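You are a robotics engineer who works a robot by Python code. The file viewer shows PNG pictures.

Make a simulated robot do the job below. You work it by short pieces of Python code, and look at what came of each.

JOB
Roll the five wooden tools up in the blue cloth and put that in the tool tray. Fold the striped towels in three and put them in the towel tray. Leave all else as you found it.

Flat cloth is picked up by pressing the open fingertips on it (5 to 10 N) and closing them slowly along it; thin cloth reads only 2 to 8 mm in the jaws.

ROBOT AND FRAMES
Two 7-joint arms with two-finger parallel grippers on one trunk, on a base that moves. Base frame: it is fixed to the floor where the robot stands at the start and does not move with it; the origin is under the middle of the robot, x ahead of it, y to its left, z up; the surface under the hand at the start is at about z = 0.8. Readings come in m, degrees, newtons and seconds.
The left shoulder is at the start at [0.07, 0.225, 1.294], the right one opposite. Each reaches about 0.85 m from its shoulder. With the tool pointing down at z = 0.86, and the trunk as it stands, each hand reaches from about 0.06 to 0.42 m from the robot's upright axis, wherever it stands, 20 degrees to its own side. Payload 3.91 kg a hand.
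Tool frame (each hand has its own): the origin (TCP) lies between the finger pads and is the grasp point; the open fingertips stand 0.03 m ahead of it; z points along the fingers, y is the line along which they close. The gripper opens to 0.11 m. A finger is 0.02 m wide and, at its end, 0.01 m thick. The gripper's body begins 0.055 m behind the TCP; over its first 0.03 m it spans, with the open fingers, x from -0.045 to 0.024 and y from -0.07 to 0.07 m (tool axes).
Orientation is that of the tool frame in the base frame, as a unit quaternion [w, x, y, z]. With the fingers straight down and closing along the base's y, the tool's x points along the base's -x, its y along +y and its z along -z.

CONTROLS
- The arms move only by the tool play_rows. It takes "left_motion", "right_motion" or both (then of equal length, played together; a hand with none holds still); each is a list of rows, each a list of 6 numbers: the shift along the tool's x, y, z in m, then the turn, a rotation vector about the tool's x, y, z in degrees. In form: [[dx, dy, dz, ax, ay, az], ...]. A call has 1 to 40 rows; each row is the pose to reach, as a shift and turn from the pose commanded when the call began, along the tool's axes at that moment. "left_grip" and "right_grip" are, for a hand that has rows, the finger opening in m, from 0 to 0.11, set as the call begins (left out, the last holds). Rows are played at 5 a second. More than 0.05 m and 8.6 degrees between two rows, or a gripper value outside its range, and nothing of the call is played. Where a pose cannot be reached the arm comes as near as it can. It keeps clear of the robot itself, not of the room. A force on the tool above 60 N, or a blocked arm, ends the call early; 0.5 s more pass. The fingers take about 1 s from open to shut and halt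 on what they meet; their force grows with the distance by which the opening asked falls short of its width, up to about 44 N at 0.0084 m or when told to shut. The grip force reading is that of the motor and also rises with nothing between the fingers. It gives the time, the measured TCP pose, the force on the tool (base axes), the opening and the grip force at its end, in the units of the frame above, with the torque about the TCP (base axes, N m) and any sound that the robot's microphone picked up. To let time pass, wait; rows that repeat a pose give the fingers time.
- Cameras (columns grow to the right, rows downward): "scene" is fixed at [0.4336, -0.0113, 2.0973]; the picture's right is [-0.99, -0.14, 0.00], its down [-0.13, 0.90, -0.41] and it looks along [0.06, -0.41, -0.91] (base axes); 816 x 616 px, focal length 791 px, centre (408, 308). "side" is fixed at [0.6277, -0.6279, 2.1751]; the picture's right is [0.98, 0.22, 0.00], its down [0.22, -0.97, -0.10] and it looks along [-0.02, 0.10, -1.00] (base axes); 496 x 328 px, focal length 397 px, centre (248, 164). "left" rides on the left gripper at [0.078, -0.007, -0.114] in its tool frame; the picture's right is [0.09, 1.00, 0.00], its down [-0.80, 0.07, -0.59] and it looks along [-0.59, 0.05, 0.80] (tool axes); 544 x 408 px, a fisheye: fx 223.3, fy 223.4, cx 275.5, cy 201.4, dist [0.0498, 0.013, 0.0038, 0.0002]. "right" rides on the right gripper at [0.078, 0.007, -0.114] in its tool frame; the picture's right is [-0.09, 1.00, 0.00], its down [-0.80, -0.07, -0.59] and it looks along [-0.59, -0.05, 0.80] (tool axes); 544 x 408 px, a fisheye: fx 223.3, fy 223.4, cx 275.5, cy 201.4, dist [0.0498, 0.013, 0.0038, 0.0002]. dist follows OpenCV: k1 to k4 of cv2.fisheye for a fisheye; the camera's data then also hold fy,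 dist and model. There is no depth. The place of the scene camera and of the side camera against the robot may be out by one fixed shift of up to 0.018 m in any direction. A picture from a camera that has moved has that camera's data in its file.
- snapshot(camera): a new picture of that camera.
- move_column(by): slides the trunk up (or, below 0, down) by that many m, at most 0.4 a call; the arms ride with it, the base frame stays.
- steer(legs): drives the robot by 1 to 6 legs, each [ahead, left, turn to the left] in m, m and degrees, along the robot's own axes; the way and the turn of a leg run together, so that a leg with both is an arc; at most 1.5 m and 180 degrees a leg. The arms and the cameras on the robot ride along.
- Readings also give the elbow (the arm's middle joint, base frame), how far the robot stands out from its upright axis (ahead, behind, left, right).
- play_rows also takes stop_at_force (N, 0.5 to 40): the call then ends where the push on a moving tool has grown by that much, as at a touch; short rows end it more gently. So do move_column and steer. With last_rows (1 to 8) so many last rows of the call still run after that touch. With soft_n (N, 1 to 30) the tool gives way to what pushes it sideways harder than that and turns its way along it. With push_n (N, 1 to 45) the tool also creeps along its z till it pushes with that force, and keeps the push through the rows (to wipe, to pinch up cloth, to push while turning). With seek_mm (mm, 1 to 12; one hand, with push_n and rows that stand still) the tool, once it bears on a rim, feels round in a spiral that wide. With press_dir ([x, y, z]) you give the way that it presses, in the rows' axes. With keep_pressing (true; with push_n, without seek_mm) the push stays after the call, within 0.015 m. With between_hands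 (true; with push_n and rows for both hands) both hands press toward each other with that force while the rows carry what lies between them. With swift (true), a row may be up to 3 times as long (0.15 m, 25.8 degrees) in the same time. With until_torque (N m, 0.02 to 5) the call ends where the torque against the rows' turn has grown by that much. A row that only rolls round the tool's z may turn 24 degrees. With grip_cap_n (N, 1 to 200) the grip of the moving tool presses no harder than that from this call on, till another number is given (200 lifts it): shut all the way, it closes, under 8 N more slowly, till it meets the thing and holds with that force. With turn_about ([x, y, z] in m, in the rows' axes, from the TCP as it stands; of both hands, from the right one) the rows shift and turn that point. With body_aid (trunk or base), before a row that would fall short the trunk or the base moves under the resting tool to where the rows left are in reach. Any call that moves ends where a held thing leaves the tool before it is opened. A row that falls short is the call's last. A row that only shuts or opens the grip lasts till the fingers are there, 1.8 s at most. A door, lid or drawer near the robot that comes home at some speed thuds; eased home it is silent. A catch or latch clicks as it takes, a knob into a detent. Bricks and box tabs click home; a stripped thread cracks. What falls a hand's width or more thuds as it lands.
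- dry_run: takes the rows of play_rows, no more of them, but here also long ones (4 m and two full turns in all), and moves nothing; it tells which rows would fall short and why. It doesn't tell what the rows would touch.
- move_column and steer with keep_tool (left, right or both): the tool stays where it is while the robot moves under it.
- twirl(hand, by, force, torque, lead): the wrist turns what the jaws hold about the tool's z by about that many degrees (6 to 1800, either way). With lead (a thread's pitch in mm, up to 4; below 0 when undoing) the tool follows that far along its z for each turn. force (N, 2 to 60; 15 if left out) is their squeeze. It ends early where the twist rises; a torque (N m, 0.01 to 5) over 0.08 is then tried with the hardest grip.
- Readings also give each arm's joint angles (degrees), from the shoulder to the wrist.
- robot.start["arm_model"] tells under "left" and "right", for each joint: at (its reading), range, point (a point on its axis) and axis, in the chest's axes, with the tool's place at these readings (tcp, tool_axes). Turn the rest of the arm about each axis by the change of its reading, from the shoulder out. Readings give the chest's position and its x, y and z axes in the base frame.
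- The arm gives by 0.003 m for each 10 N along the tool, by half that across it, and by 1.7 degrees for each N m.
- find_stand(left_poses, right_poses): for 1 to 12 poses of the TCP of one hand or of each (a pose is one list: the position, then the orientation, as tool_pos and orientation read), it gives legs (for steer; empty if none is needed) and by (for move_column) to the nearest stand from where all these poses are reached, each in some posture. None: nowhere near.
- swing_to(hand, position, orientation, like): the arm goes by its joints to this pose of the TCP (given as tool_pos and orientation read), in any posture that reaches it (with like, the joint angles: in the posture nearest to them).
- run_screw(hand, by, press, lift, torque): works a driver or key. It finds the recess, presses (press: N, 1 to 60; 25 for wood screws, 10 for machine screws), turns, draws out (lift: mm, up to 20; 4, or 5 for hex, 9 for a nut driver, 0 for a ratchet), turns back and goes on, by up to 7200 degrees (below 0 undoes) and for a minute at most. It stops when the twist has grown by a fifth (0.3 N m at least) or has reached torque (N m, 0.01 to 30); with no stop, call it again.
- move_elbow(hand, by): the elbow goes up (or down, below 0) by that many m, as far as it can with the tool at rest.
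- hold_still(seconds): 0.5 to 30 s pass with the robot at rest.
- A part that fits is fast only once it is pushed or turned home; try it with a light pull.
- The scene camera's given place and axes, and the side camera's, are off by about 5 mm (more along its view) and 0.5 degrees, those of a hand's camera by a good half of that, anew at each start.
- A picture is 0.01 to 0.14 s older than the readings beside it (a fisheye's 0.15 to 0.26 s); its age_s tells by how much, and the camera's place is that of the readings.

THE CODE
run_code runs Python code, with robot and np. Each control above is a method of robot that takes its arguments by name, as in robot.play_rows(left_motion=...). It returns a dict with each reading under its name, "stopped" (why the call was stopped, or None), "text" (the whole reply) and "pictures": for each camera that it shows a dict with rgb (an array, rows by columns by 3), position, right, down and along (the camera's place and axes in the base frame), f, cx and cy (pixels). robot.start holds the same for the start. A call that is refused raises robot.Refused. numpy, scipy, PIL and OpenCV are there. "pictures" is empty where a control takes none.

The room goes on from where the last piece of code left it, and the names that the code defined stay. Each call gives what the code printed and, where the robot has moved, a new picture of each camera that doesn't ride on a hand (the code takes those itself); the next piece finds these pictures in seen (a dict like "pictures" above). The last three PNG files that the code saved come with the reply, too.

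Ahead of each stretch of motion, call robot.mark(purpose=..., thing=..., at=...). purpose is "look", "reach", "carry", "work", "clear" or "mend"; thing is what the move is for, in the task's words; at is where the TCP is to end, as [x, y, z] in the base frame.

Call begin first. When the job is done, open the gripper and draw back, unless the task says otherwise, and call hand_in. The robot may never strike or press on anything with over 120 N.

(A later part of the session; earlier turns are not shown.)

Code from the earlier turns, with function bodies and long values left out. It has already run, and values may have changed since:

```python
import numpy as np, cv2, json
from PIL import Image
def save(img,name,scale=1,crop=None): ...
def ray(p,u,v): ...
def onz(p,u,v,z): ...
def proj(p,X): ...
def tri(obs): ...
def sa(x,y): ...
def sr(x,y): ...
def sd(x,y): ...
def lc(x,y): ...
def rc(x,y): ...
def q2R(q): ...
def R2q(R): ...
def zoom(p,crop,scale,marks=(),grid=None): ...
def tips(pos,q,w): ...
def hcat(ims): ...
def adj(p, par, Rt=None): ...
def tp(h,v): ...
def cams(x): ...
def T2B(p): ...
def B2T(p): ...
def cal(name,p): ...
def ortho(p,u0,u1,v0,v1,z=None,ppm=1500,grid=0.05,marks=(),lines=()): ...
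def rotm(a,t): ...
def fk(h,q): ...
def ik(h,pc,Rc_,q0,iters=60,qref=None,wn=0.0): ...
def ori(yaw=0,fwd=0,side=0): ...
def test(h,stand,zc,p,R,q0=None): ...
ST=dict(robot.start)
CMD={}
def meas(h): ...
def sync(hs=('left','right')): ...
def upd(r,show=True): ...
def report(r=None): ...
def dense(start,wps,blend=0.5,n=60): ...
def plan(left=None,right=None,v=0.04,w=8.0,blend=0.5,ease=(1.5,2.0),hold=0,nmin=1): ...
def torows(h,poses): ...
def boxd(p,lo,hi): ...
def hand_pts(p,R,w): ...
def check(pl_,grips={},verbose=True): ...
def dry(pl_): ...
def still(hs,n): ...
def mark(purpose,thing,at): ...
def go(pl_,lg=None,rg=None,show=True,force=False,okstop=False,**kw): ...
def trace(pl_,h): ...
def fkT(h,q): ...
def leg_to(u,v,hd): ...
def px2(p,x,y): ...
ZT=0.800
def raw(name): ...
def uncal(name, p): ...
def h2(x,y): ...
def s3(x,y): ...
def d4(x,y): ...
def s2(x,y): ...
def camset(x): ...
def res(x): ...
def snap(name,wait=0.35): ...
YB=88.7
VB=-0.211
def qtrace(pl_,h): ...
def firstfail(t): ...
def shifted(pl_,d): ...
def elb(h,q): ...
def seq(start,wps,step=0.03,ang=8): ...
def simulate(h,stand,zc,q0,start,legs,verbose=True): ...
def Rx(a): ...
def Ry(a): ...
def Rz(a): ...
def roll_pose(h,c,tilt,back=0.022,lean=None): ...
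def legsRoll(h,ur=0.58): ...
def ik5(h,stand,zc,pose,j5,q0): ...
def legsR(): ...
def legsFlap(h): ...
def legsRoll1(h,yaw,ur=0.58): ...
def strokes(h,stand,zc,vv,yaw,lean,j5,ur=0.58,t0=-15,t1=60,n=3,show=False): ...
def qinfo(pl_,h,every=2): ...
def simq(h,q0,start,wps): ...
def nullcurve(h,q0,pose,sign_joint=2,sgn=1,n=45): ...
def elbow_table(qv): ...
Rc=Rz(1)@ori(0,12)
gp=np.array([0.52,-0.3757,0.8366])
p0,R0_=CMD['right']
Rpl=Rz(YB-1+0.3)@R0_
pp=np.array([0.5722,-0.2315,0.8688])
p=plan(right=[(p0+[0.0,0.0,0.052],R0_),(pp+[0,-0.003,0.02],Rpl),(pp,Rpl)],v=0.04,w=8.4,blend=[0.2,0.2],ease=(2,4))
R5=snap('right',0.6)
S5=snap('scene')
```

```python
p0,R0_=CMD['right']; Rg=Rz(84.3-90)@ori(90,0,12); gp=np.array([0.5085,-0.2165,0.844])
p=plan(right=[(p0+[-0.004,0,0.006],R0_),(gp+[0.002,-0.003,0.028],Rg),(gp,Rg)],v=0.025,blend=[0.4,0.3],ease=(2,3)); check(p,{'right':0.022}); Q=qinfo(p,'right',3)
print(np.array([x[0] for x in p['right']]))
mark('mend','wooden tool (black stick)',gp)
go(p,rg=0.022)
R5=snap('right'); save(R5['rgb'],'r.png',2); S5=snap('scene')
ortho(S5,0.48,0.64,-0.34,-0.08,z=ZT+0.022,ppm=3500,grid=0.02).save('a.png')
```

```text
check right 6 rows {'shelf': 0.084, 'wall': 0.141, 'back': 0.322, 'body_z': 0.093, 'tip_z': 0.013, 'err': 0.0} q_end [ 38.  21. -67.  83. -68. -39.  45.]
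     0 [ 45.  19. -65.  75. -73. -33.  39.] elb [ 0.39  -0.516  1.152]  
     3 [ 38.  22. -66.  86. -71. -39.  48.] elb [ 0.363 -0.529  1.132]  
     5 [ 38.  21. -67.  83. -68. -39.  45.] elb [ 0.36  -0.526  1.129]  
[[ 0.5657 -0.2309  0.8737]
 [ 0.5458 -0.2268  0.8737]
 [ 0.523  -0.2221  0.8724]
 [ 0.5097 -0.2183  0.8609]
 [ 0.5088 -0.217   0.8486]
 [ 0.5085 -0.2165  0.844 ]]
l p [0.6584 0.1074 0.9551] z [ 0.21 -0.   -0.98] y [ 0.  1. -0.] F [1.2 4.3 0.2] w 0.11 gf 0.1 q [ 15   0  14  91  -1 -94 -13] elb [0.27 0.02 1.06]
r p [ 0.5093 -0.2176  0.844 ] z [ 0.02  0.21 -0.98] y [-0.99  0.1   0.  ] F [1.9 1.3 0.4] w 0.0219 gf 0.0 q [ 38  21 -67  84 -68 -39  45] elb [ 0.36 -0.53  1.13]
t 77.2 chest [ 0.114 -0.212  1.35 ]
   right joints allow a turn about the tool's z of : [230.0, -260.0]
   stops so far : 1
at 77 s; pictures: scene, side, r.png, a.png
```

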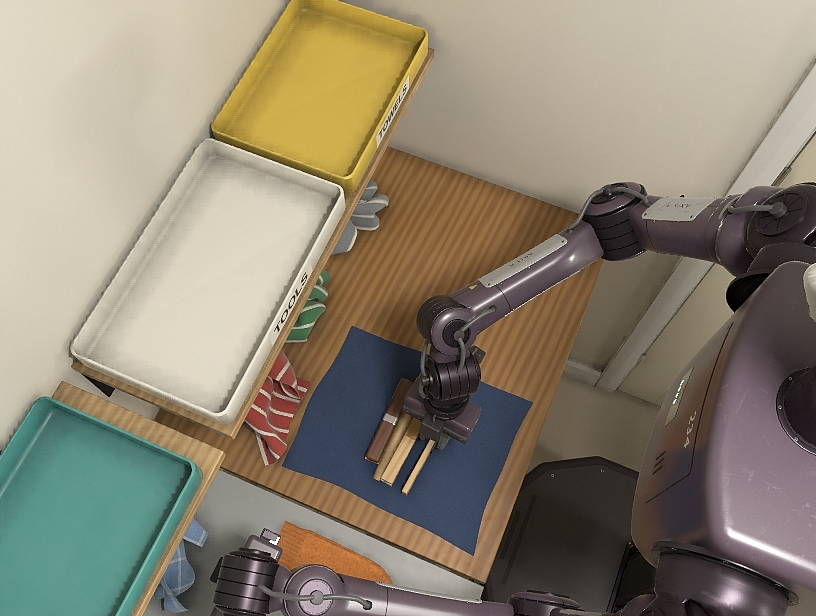

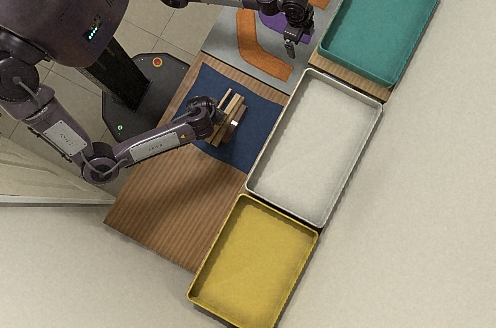

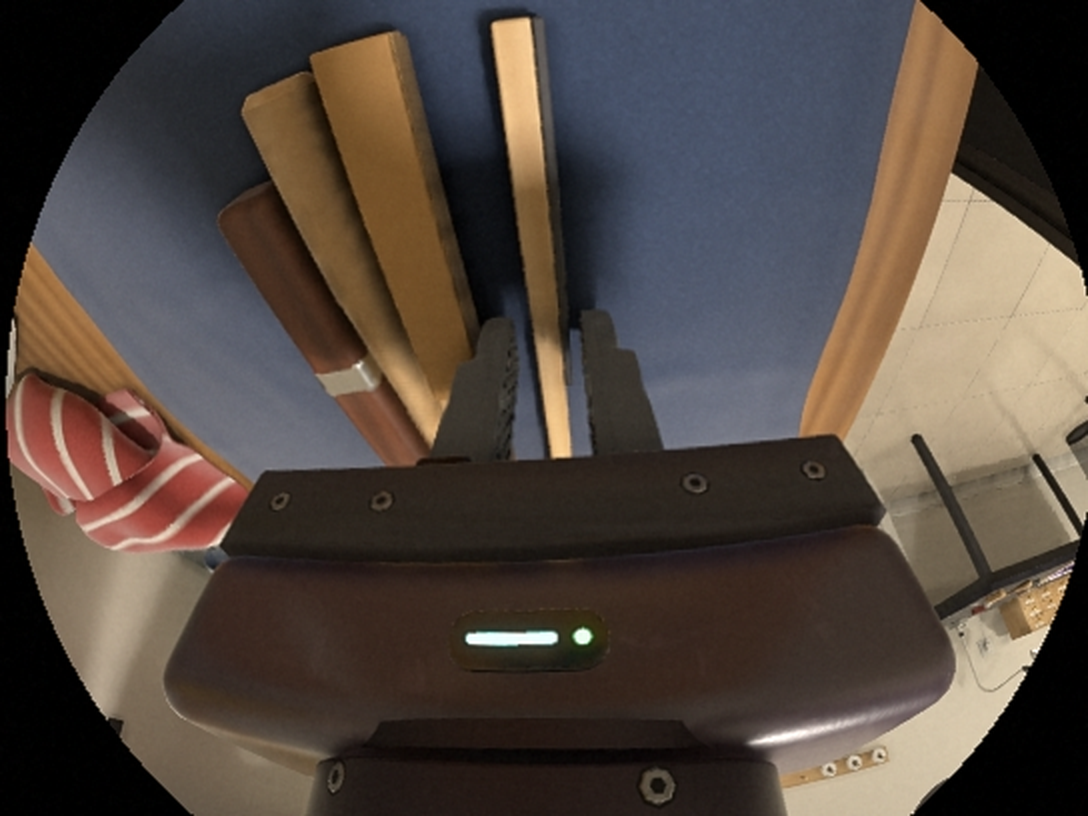

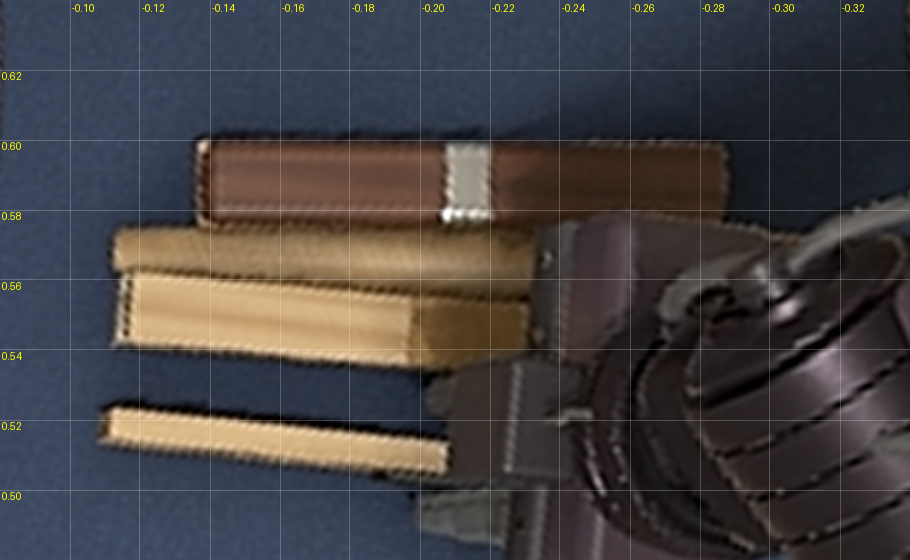

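```python
go(still(['right'],1),rg=0.0,show=False); print(ST['right_gripper_width'],ST['right_finger_force'])
assert 0.007<ST['right_gripper_width']<0.013
p0,R0_=CMD['right']; Rpl=Rz(87.5-90)@Ry(-42)@ori(90,0,12); pp=np.array([0.5463,-0.2215,0.8605])
Rm=Rz(86-90)@Ry(-18)@ori(90,0,12)
p=plan(right=[(p0+[0.0,0,0.034],Rm),(pp+[0,0,0.012],Rpl),(pp,Rpl)],v=0.02,w=7,blend=[0.4,0.4],ease=(2,3)); check(p); print(dry(p)); Q=qinfo(p,'right',2)
d0=R0_.T@np.array([-0.005,0.0065,-0.041]); d1=R0_.T@np.array([0.005,0.0065,-0.041])
print(np.array([np.r_[x[0]+x[1]@d0,x[0]+x[1]@d1] for x in p['right']]))
mark('mend','wooden tool (black stick)',pp)
go(p)
R5=snap('right'); save(R5['rgb'],'r.png',2); S5=snap('scene')
ortho(S5,0.48,0.64,-0.34,-0.08,z=ZT+0.028,ppm=3500,grid=0.02).save('a.png')
```

```text
0.0106 43.4
 check right 9 rows {'shelf': 0.149, 'wall': 0.09, 'back': 0.379, 'body_z': 0.049, 'tip_z': 0.017, 'err': 0.0} q_end [  52.   29. -111.   99.    9.  -58.   12.]
every row is in reach
     0 [ 37.  22. -68.  86. -66. -41.  44.] elb [ 0.357 -0.531  1.129]  
     2 [ 37.  28. -72.  97. -55. -51.  40.] elb [ 0.347 -0.556  1.134]  
     4 [ 41.  32. -86. 103. -28. -57.  26.] elb [ 0.352 -0.578  1.151]  
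     6 [  50.   31. -107.  101.    3.  -58.   14.] elb [ 0.38  -0.574  1.177]  
     8 [  52.   29. -111.   99.    9.  -58.   12.] elb [ 0.386 -0.566  1.177]  
[[ 0.5052 -0.2102  0.8074  0.5152 -0.2101  0.8079]
 [ 0.5093 -0.2105  0.8181  0.5192 -0.2104  0.8195]
 [ 0.5149 -0.211   0.8293  0.5246 -0.2108  0.8318]
 [ 0.525  -0.212   0.8352  0.5343 -0.2116  0.8388]
 [ 0.5384 -0.2134  0.8369  0.5472 -0.2129  0.8415]
 [ 0.553  -0.2149  0.8372  0.5612 -0.2143  0.8428]
 [ 0.5655 -0.2161  0.8365  0.5731 -0.2155  0.8429]
 [ 0.5698 -0.2165  0.83    0.5772 -0.2159  0.8367]
 [ 0.5698 -0.2165  0.8263  0.5772 -0.2159  0.8329]]
l p [0.6584 0.1074 0.9553] z [ 0.21 -0.   -0.98] y [ 0.  1. -0.] F [2.  4.  0.1] w 0.11 gf 0.1 q [ 15   0  14  91  -1 -94 -13] elb [0.27 0.02 1.06]
r p [ 0.5466 -0.2229  0.8606] z [ 0.66  0.18 -0.73] y [-0.74  0.03 -0.67] F [0.8 1.2 0.5] w 0.0106 gf 44.6 q [  52   29 -112   99    9  -58   13] elb [ 0.39 -0.57  1.18]
t 80.1 chest [ 0.114 -0.212  1.35 ]
   right joints allow a turn about the tool's z of : [260.0, -250.0]
   stops so far : 1
at 80 s; pictures: scene, side, r.png, a.png
```

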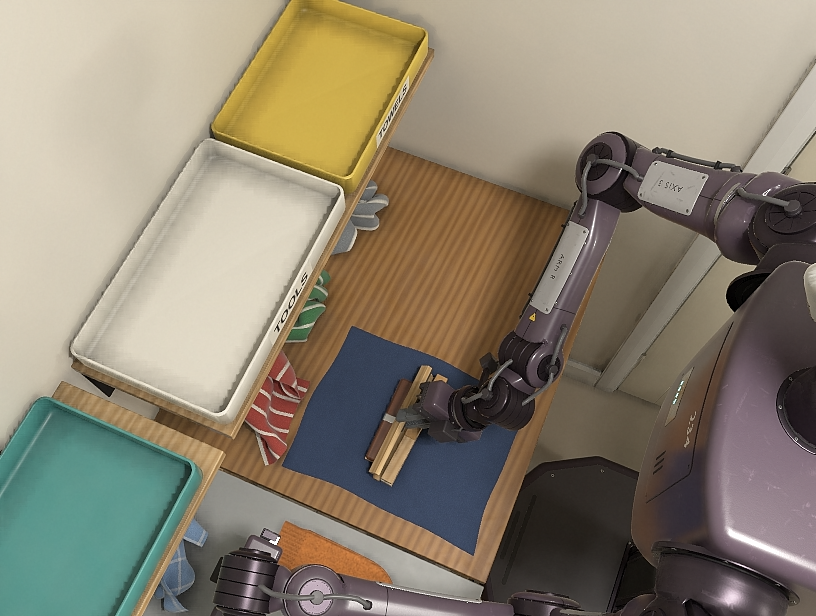

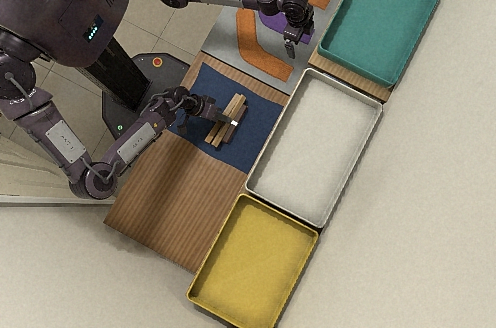

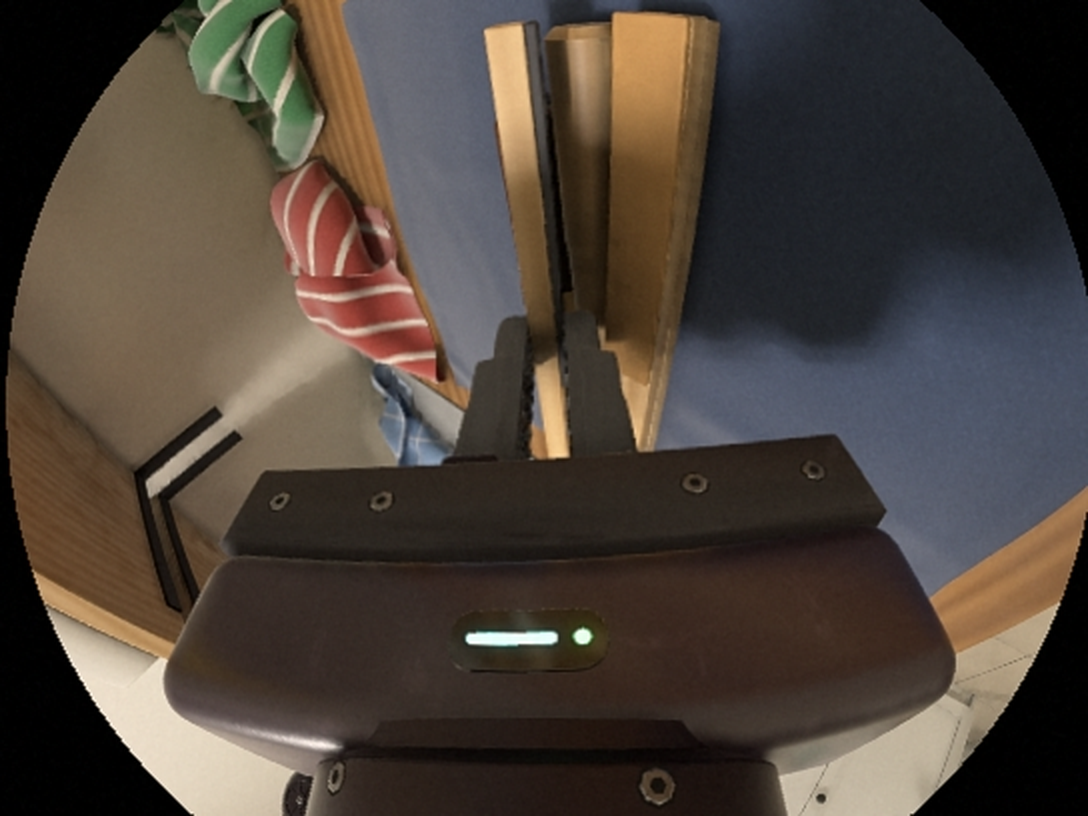

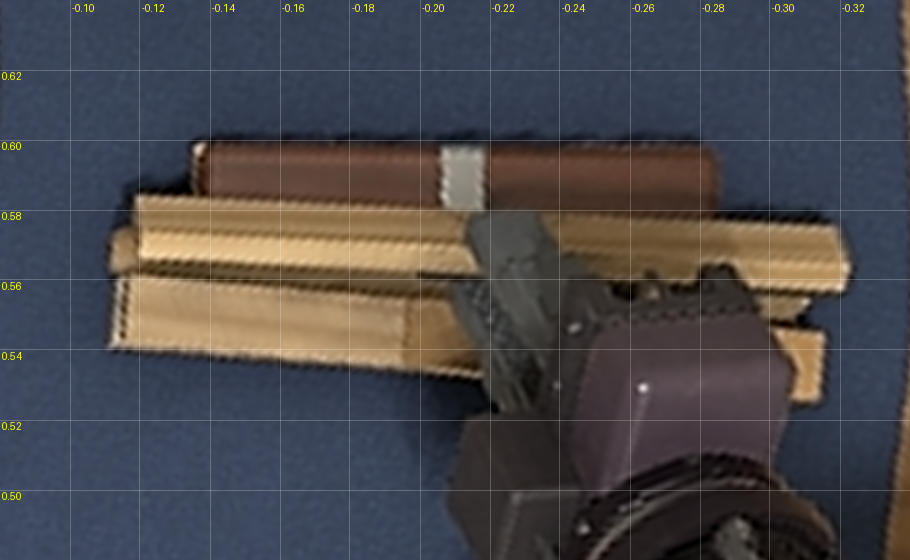

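```python
p0,R0_=CMD['right']
p=plan(right=[(p0+[-0.020,0,0.006],R0_),(p0+[-0.028,-0.01,0.04],R0_)],v=0.010,ease=(1,1)); p['right']=[CMD['right']]*3+p['right']
mark('clear','wooden tool (black stick)',p['right'][-1][0])
go(p,rg=0.018)
R5=snap('right'); save(R5['rgb'],'r.png',2); S5=snap('scene')
ortho(S5,0.36,0.76,-0.37,-0.05,z=ZT+0.028,ppm=2600,grid=0.02).save('a.png')
```

```text
l p [0.6585 0.1072 0.9552] z [ 0.21 -0.   -0.98] y [ 0.  1. -0.] F [0.5 3.5 0.3] w 0.11 gf 0.0 q [ 15   0  14  91  -1 -94 -13] elb [0.27 0.02 1.07]
r p [ 0.5187 -0.233   0.9007] z [ 0.66  0.18 -0.73] y [-0.74  0.03 -0.67] F [1.9 2.4 0. ] w 0.0177 gf 0.0 q [  55   34 -114  110   10  -64   12] elb [ 0.39 -0.59  1.2 ]
t 83.3 chest [ 0.113 -0.212  1.351]
   right joints allow a turn about the tool's z of : [270.0, -270.0]
   stops so far : 1
at 83 s; pictures: scene, side, r.png, a.png
```

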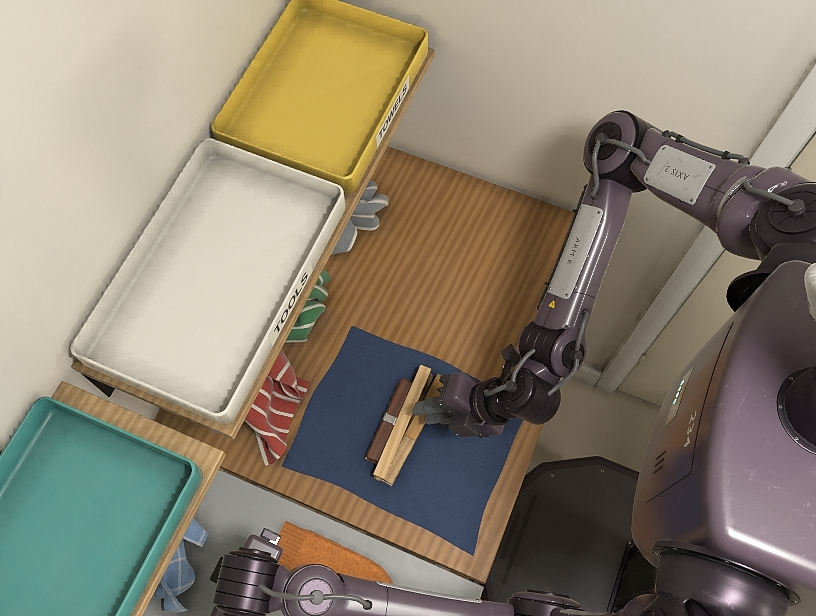

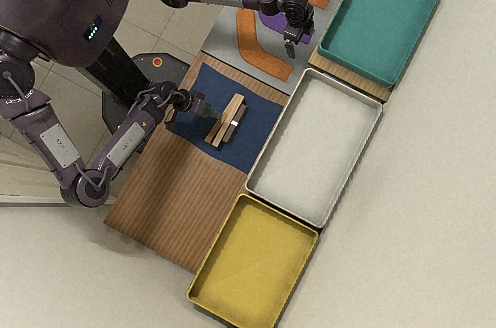

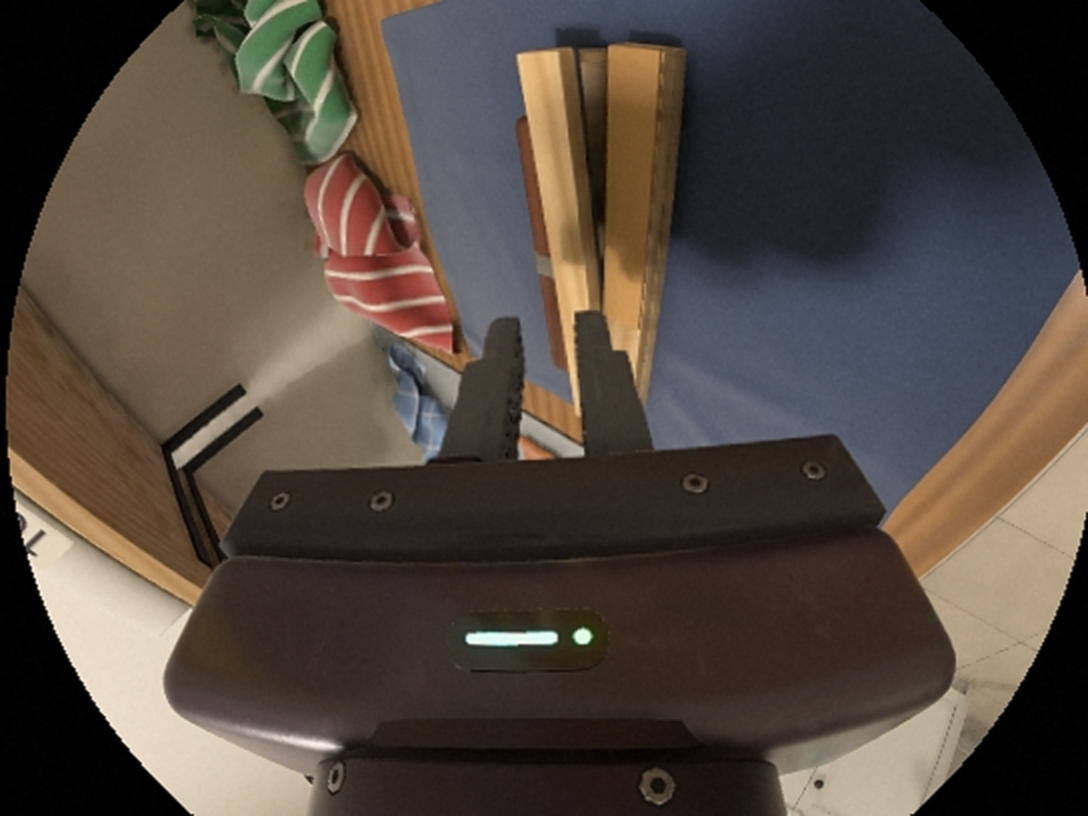

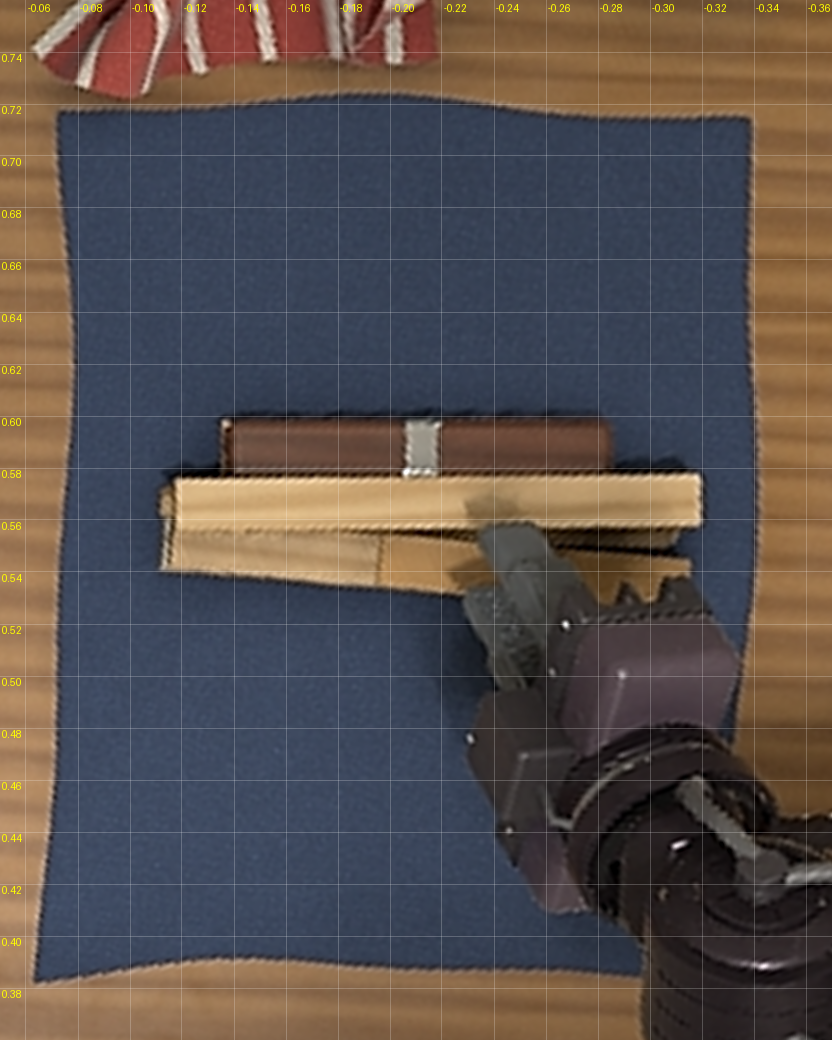

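```python
def tipP(tip,R): return (np.array(tip,float)-R[:,2]*0.03,R)
def wrap_legs(h,tA=10,lean=0):
    s=1 if h=='left' else -1; vv=VB+s*0.0965; L=[]
    o=lambda t: ori(0,t,-s*lean)
    L.append(('toA',[tipP([0.69,vv,0.85],o(tA+5)),tipP([0.709,vv,0.803],o(tA))]))
    L.append(('flap',[tipP([0.67,vv,0.865],o(tA+8)),tipP([0.60,vv,0.895],o(25)),tipP([0.525,vv,0.825],o(35))]))
    L.append(('toC',[tipP([0.47,vv,0.87],o(25)),tipP([0.398,vv,0.84],o(12)),tipP([0.398,vv,0.803],o(12))]))
    L.append(('tail',[tipP([0.45,vv,0.89],o(15)),tipP([0.55,vv,0.92],o(10)),tipP([0.62,vv,0.82],o(0))]))
    return L
stand=[0.110,-0.212,0]
simulate('left',stand,1.35,ST['left_joint angles'],CMD['left'],wrap_legs('left'))
nc=nullcurve('right',np.array(ST['right_joint angles']),CMD['right'])
for q_,el in [(np.array(ST['right_joint angles']),B2T(ST['right_elbow']))]+nc[8:36:7]:
    print(q_.round(0),el.round(3)); simulate('right',stand,1.35,q_,CMD['right'],wrap_legs('right'))
```

```text
l toA       [ 26.  -7. -15.  54.   8. -72.   8.] minJ2 -7 J2 
    l flap      [-10.  23. -47. 105.  35. -54.  19.] minJ2 -5 
    l toC       [-23.  19. -43. 113.  36. -72.  10.] minJ2 19 
    l tail      [ 16.  -7. -20.  71.  29. -88.  -9.] minJ2 -7 CAM 
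[  55.   34. -114.  110.   10.  -64.   12.] [ 0.387 -0.59   1.197]
    r toA       [ 31.   2. -23.  52. -28. -68.  47.] minJ2 2 
    r flap      [ 20.  41. -80. 106.  18. -63.  66.] minJ2 4 
    r toC       [-12.  33. -46. 114. -13. -73.  67.] minJ2 33 
    r tail      [ 16.  -3. -12.  72. -24. -88.  37.] minJ2 -3 
[ 35.  37. -96. 109.  23. -61. -16.] [ 0.324 -0.598  1.145]
    r toA       [ 27.  -4. -16.  55.  -2. -72.  19.] minJ2 -4 
    r flap      [ -2.  30. -57. 105.  31. -57.  33.] minJ2 -2 
    r toC       [-20.  25. -43. 114.  21. -73.  28.] minJ2 25 
    r tail      [ 15.  -5. -17.  73.  11. -89.   6.] minJ2 -5 
[ 19.  34. -79. 109.  30. -57. -36.] [ 0.265 -0.587  1.107]
    r toA       [ 26.  -9. -13.  54.  15. -71.   1.] minJ2 -9 J2 
    r flap      [-16.  15. -39. 105.  35. -50.   8.] minJ2 -7 
    r toC       [-26.  13. -39. 112.  43. -69.  -3.] minJ2 13 
    r tail      [ 17.  -8. -19.  69.  41. -87. -20.] minJ2 -8 J2 CAM 
[  2.  27. -62. 109.  33. -52. -56.] [ 0.198 -0.556  1.077]
    r toA       [ 27. -14.  -7.  51.  29. -68. -16.] minJ2 -14 J2 
    r flap      [-25.  -3. -25. 105.  32. -43. -13.] minJ2 -12 J2 
    r toC       [-31.  -2. -31. 111.  53. -62. -28.] minJ2 -2 
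    r tail      [ 21. -14. -16.  63.  63. -82. -43.] minJ2 -14 J2 CAM J5 
[-12.  15. -46. 109.  31. -47. -75.] [ 0.13  -0.498  1.062]
    r toA       [ 30. -19.   1.  48.  41. -62. -32.] minJ2 -19 J2 
    r flap      [-30. -19. -15. 106.  27. -38. -28.] minJ2 -19 J2 
    r toC       [-36. -19. -21. 111.  54. -54. -46.] minJ2 -19 J2 
    r tail      [ 25. -23.  -2.  57.  76. -70. -63.] minJ2 -23 J2 ERR0.024 J5
at 83 s; pictures: none, as the robot has not moved
```

```python
RA=Rz(-0.7)@ori(0,8); VL=-0.1155; VR=-0.3075
WL=[tipP([0.685,VL+0.02,0.865],Rz(-0.7)@ori(0,14)),tipP([0.7115,VL,0.835],RA),tipP([0.7125,VL,0.8075],RA)]
WR=[tipP([0.66,VR+0.01,0.875],ori(25,18)),tipP([0.7095,VR,0.835],RA),tipP([0.7105,VR,0.8075],RA)]
p=plan(left=WL,right=WR,v=0.04,w=8.4,blend=[0.5,0.4],ease=(1.5,4)); check(p,{'left':0.05,'right':0.05}); print(dry(p))
QL=qinfo(p,'left',3); QR=qinfo(p,'right',3)
```

```text
check left 15 rows {'shelf': 0.011, 'wall': 0.542, 'back': 0.214, 'body_z': 0.088, 'tip_z': 0.006, 'err': 0.0} q_end [ 29.  -8. -14.  51.   8. -73.   7.]
 check right 15 rows {'shelf': 0.013, 'wall': 0.073, 'back': 0.216, 'body_z': 0.088, 'tip_z': 0.006, 'err': 0.0} q_end [ 34.   1. -22.  48. -31. -69.  50.]
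every row is in reach
     0 [ 14.   0.  12.  91.  -1. -93. -12.] elb [0.274 0.021 1.065] CAM 
     3 [ 13.  -0.   1.  89.   3. -89.  -4.] elb [0.267 0.015 1.062]  
     6 [ 14.  -1.  -9.  83.   6. -85.   2.] elb [0.274 0.008 1.065]  
     9 [ 19.  -3. -16.  73.   9. -81.   6.] elb [ 0.297 -0.009  1.074]  
     12 [ 28.  -7. -14.  57.   8. -77.   7.] elb [ 0.335 -0.027  1.096]  J2
     14 [ 29.  -8. -14.  51.   8. -73.   7.] elb [ 0.34 -0.03  1.1 ]  J2
     0 [  52.   35. -108.  109.    5.  -63.   15.] elb [ 0.376 -0.593  1.189]  
     3 [ 32.  34. -72. 103. -22. -66.  32.] elb [ 0.323 -0.585  1.135]  
     6 [ 21.  21. -43.  92. -40. -71.  43.] elb [ 0.296 -0.528  1.091]  
     9 [ 23.   7. -25.  76. -43. -76.  48.] elb [ 0.313 -0.466  1.084]  
     12 [ 33.   1. -20.  53. -33. -74.  51.] elb [ 0.357 -0.433  1.109]  
     14 [ 34.   1. -22.  48. -31. -69.  50.] elb [ 0.363 -0.432  1.113]
at 83 s; pictures: scene, side
```

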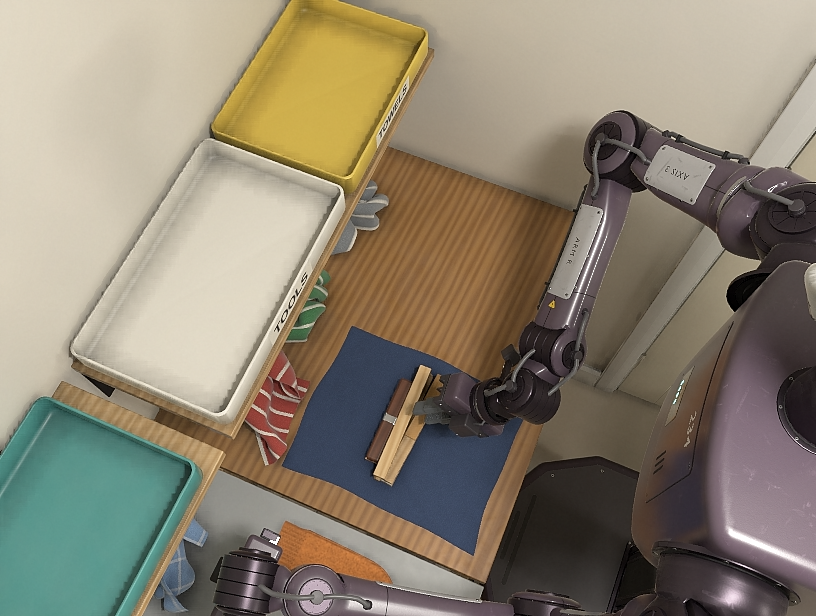

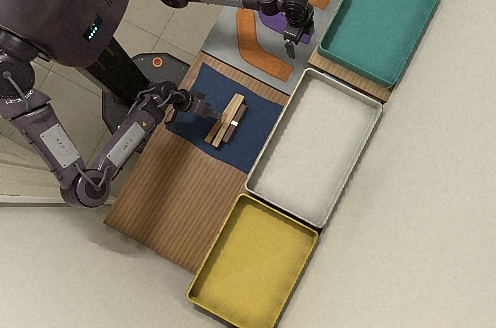

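```python
mark('reach','blue cloth',p['right'][-1][0])
go(p,lg=0.052,rg=0.052)
def both(fn='h.png',scale=1.5):
    a=snap('left',0); b=snap('right',0)
    hcat([Image.fromarray(x['rgb'].astype(np.uint8)).crop((20,0,530,330)).resize((int(510*scale),int(330*scale)),Image.LANCZOS) for x in(a,b)]).save(fn); return a,b
Lp,Rp_=both()
hcat([ortho(Lp,0.62,0.78,-0.19,-0.04,z=ZT+0.002,ppm=4000,grid=0.02),ortho(Rp_,0.62,0.78,-0.38,-0.23,z=ZT+0.002,ppm=4000,grid=0.02)]).save('a.png')
```

```text
l p [ 0.7084 -0.1154  0.8368] z [ 0.13  0.   -0.99] y [0.01 1.   0.  ] F [-1.1  2.7  0.1] w 0.0522 gf 0.0 q [ 28  -7 -14  53   8 -74   7] elb [ 0.34 -0.03  1.1 ]
r p [ 0.7068 -0.3087  0.8372] z [ 0.14  0.   -0.99] y [0.01 1.   0.  ] F [-1.2  0.2  0.9] w 0.0517 gf 0.1 q [ 32   0 -21  51 -27 -71  46] elb [ 0.35 -0.43  1.11]
t 87.5 chest [ 0.115 -0.213  1.351]
   left joints allow a turn about the tool's z of : [330.0, -20.0]
   right joints allow a turn about the tool's z of : [100.0, -330.0]
   stops so far : 1
at 88 s; pictures: scene, side, h.png, a.png
```

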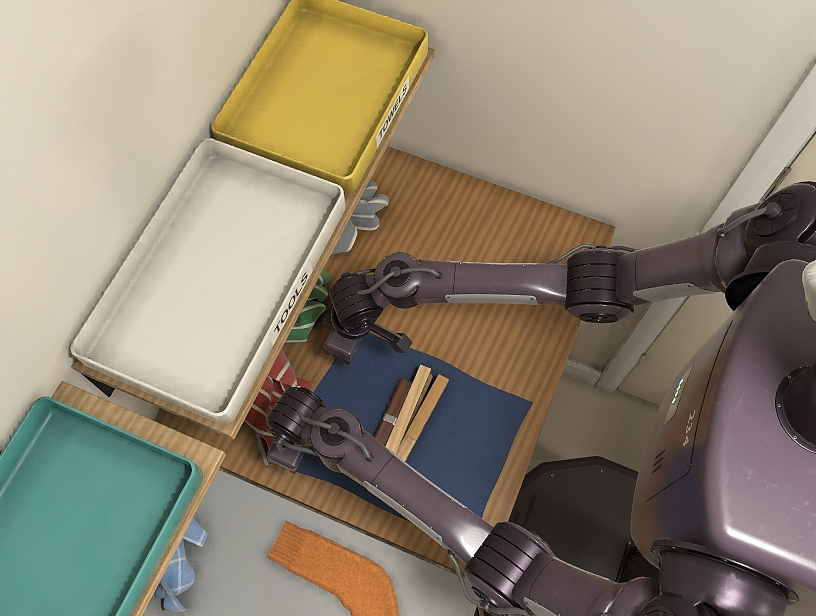

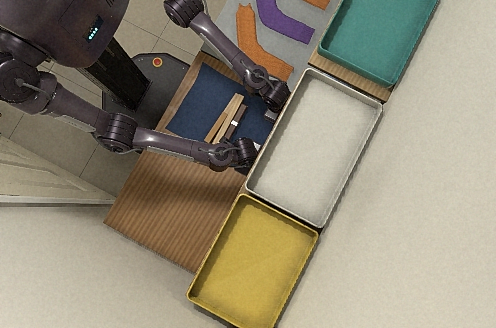

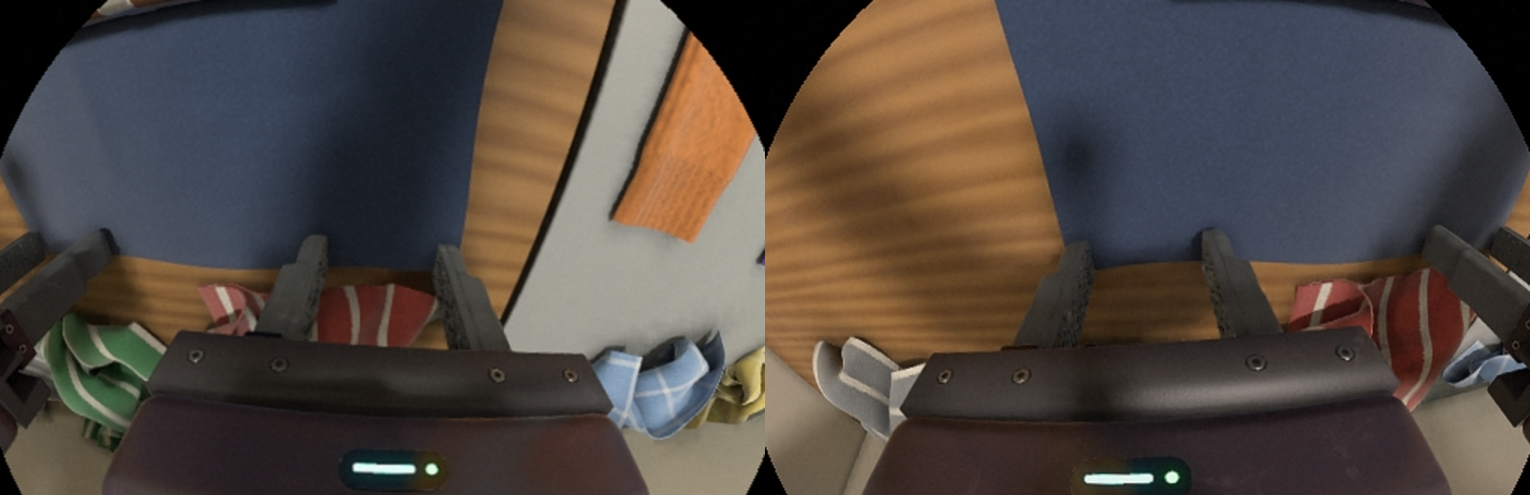

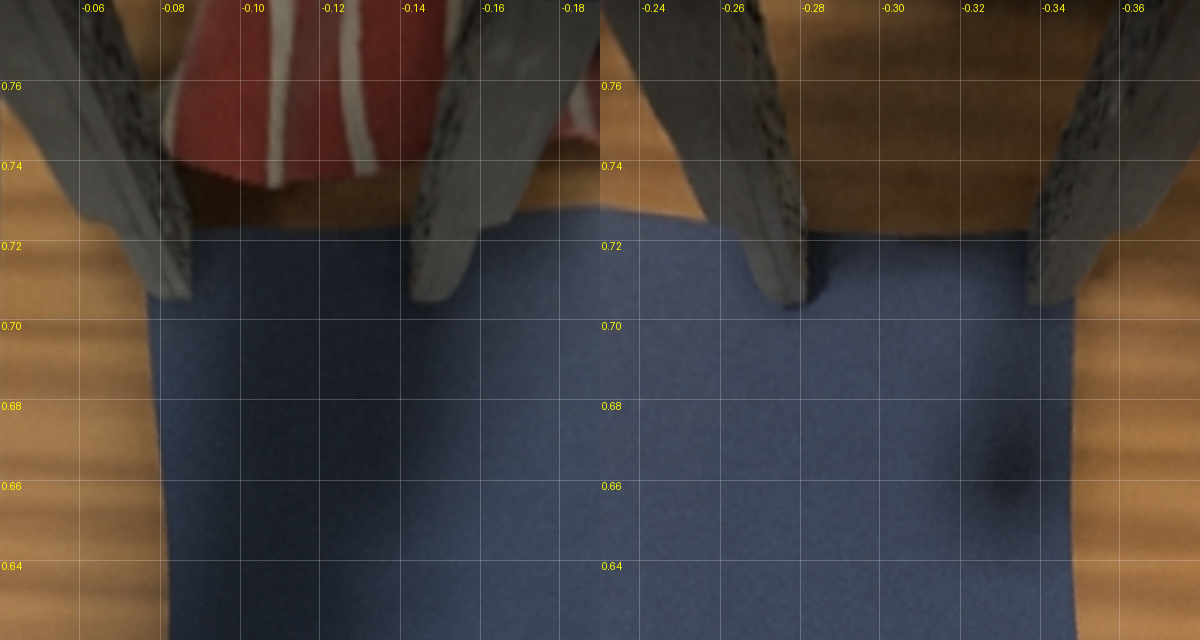

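```python
mark('work','blue cloth',CMD['right'][0]+[0,0,-0.004])
r=go(still(['left','right'],5),push_n=7)
print(r['text'])
```

```text
l p [ 0.71   -0.1153  0.8316] z [ 0.14  0.   -0.99] y [0.01 1.   0.  ] F [-3.4  2.7  5.4] w 0.0522 gf 0.5 q [ 29  -8 -13  50   8 -72   7] elb [ 0.34 -0.03  1.1 ]
r p [ 0.7082 -0.3084  0.8325] z [ 0.14 -0.   -0.99] y [ 0.01  1.   -0.  ] F [-2.4  0.8  6.9] w 0.0517 gf 0.0 q [ 33   0 -22  48 -26 -70  45] elb [ 0.36 -0.43  1.11]
t 88.7 chest [ 0.112 -0.213  1.351]
   left_mean force : [-1.53, 3.25, 2.92]
   right_mean force : [-0.89, 1.46, 2.12]
   left joints allow a turn about the tool's z of : [320.0, -20.0]
   right joints allow a turn about the tool's z of : [90.0, -330.0]
   stops so far : 1
time_s: 88.7
left_tool_pos: [0.656, -0.2951, 0.8316]
left_orientation: [0.068, 0.135, 0.988, -0.008]
left_ft_force: [-2.6, 3.5, 5.4]
left_mean force: [-1.53, 3.25, 2.92]
left_moment: [-0.53, -0.2, -0.15]
left_gripper_width: 0.0522
left_finger_force: 0.5
left_joint angles: [29.1, -7.6, -13.2, 50.4, 7.5, -72.5, 7.4]
left_elbow: [0.32, -0.119, 1.101]
right_tool_pos: [0.6042, -0.4812, 0.8325]
right_orientation: [0.071, 0.136, 0.988, -0.01]
right_ft_force: [-2.1, 1.4, 6.9]
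right_mean force: [-0.89, 1.46, 2.12]
right_moment: [-0.35, 0.05, -0.02]
right_gripper_width: 0.0517
right_finger_force: 0.0
right_joint angles: [33.1, 0.0, -21.7, 48.5, -26.2, -69.8, 45.2]
right_elbow: [0.234, -0.508, 1.11]
left joints allow a turn about the tool's z of: [320.0, -20.0]
right joints allow a turn about the tool's z of: [90.0, -330.0]
trunk travel left (down, up): [-0.846, 0.094]
robot x, y, heading: [0.0473, -0.2337, -15.0]
stands out: [0.64, 0.26, 0.29, 0.28]
chest position: [0.0533, -0.2345, 1.3509]
chest axes: [[0.9655, -0.2605, -0.0026], [0.2605, 0.9655, 0.0001], [0.0025, -0.0008, 1.0]]
stops so far: 1
at 89 s; pictures: scene, side
```

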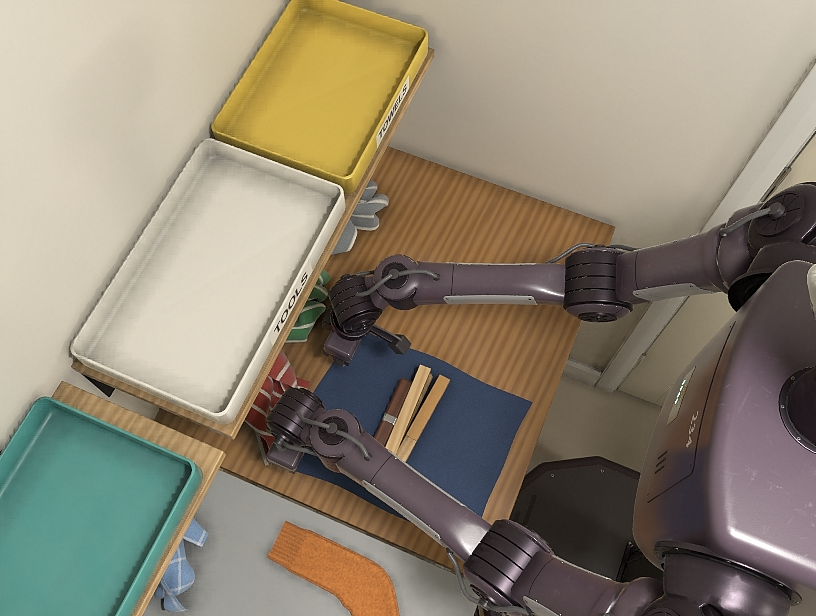

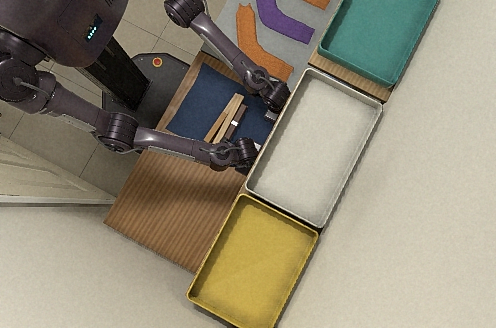

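```python
def pinch_rows(shift,n=4,hold=5):
    out={}
    for h,d in shift.items():
        p_,R_=CMD[h]; out[h]=[(p_+np.array(d)*min(1,(i+1)/n),R_) for i in range(n+hold)]
    return out
r=go(pinch_rows({'left':[0,-0.02,0],'right':[0,0.02,0]}),lg=0.0,rg=0.0,push_n=7,grip_cap_n=7.5)
Lp,Rp_=both()
```

```text
l p [ 0.7103 -0.1356  0.8316] z [ 0.14  0.01 -0.99] y [0.02 1.   0.01] F [-0.3  3.7  7.6] w 0.0108 gf 0.1 q [ 30  -9 -15  49   9 -72   8] elb [ 0.34 -0.04  1.1 ]
r p [ 0.7093 -0.2882  0.8325] z [ 0.14 -0.   -0.99] y [0.02 1.   0.  ] F [-0.6 -1.3  7. ] w 0.0145 gf 1.1 q [ 34  -2 -23  46 -24 -69  46] elb [ 0.36 -0.42  1.11]
t 92.3 chest [ 0.113 -0.213  1.351]
   left_mean force : [-0.01, 4.08, 7.02]
   right_mean force : [0.93, 0.03, 7.13]
   left joints allow a turn about the tool's z of : [330.0, -10.0]
   right joints allow a turn about the tool's z of : [80.0, -330.0]
   stops so far : 1
at 92 s; pictures: scene, side, h.png
```

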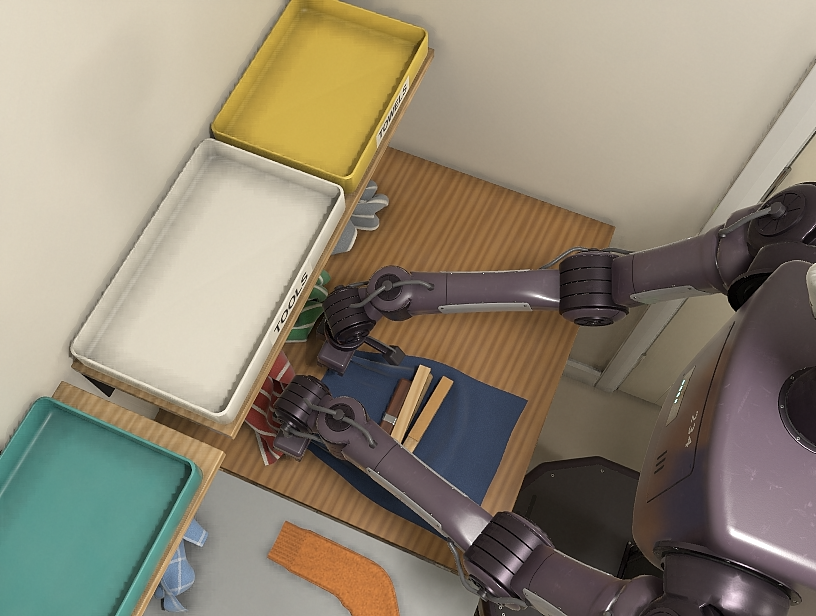

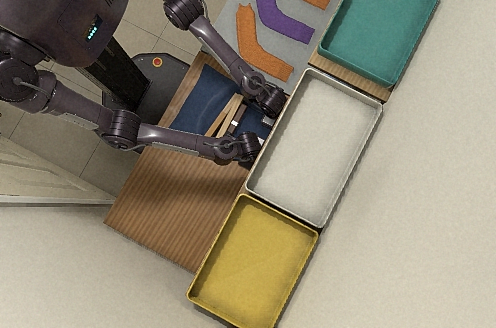

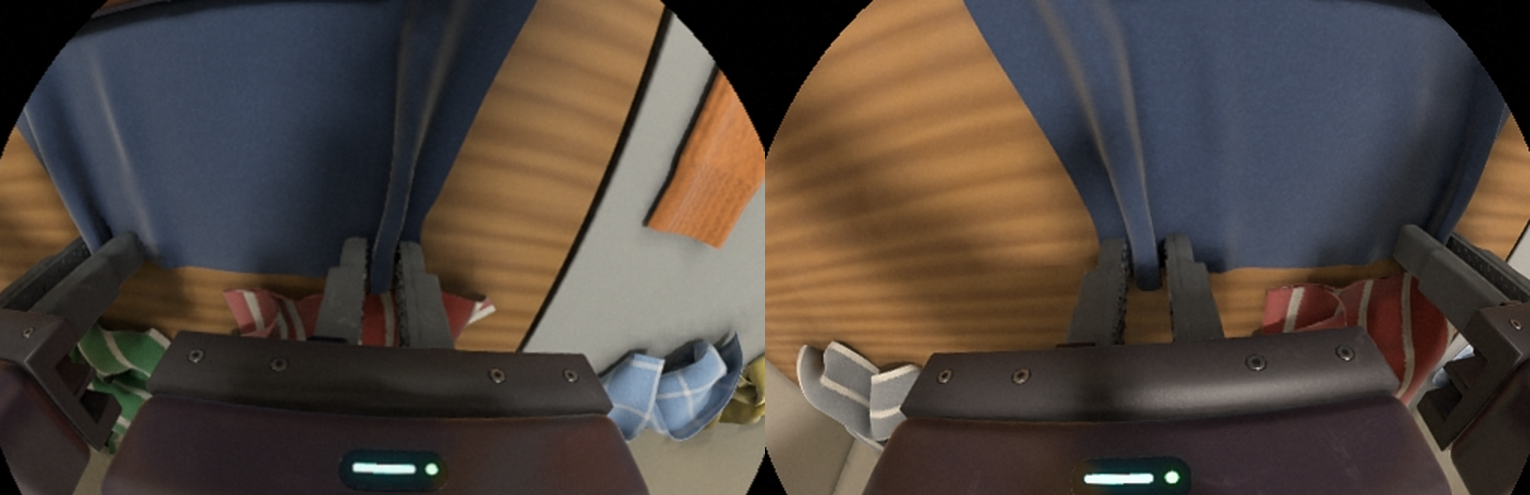

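```python
r=go(still(['left','right'],1),lg=0.0,rg=0.0,grip_cap_n=25)
Lp,Rp_=both()
hcat([ortho(snap('scene'),0.36,0.76,-0.38,-0.04,z=ZT+0.02,ppm=2200,grid=0.02),ortho(snap('side'),0.36,0.76,-0.38,-0.04,z=ZT+0.02,ppm=2200,grid=0.02)]).save('a.png')
```

```text
l p [ 0.7105 -0.1357  0.8316] z [ 0.14  0.   -0.99] y [0.01 1.   0.  ] F [-0.2  2.6  6.6] w 0.0061 gf 29.4 q [ 30  -9 -15  48   8 -72   8] elb [ 0.34 -0.04  1.1 ]
r p [ 0.7095 -0.2881  0.8325] z [ 0.14 -0.   -0.99] y [ 0.01  1.   -0.  ] F [-0.8 -0.5  8. ] w 0.0067 gf 25.8 q [ 34  -2 -23  46 -24 -69  45] elb [ 0.36 -0.42  1.11]
t 93.2 chest [ 0.112 -0.213  1.351]
   left_mean force : [0.6, 3.25, 6.46]
   right_mean force : [0.79, -0.3, 7.43]
   left joints allow a turn about the tool's z of : [330.0, -10.0]
   right joints allow a turn about the tool's z of : [80.0, -330.0]
   stops so far : 1
at 93 s; pictures: scene, side, h.png, a.png
```

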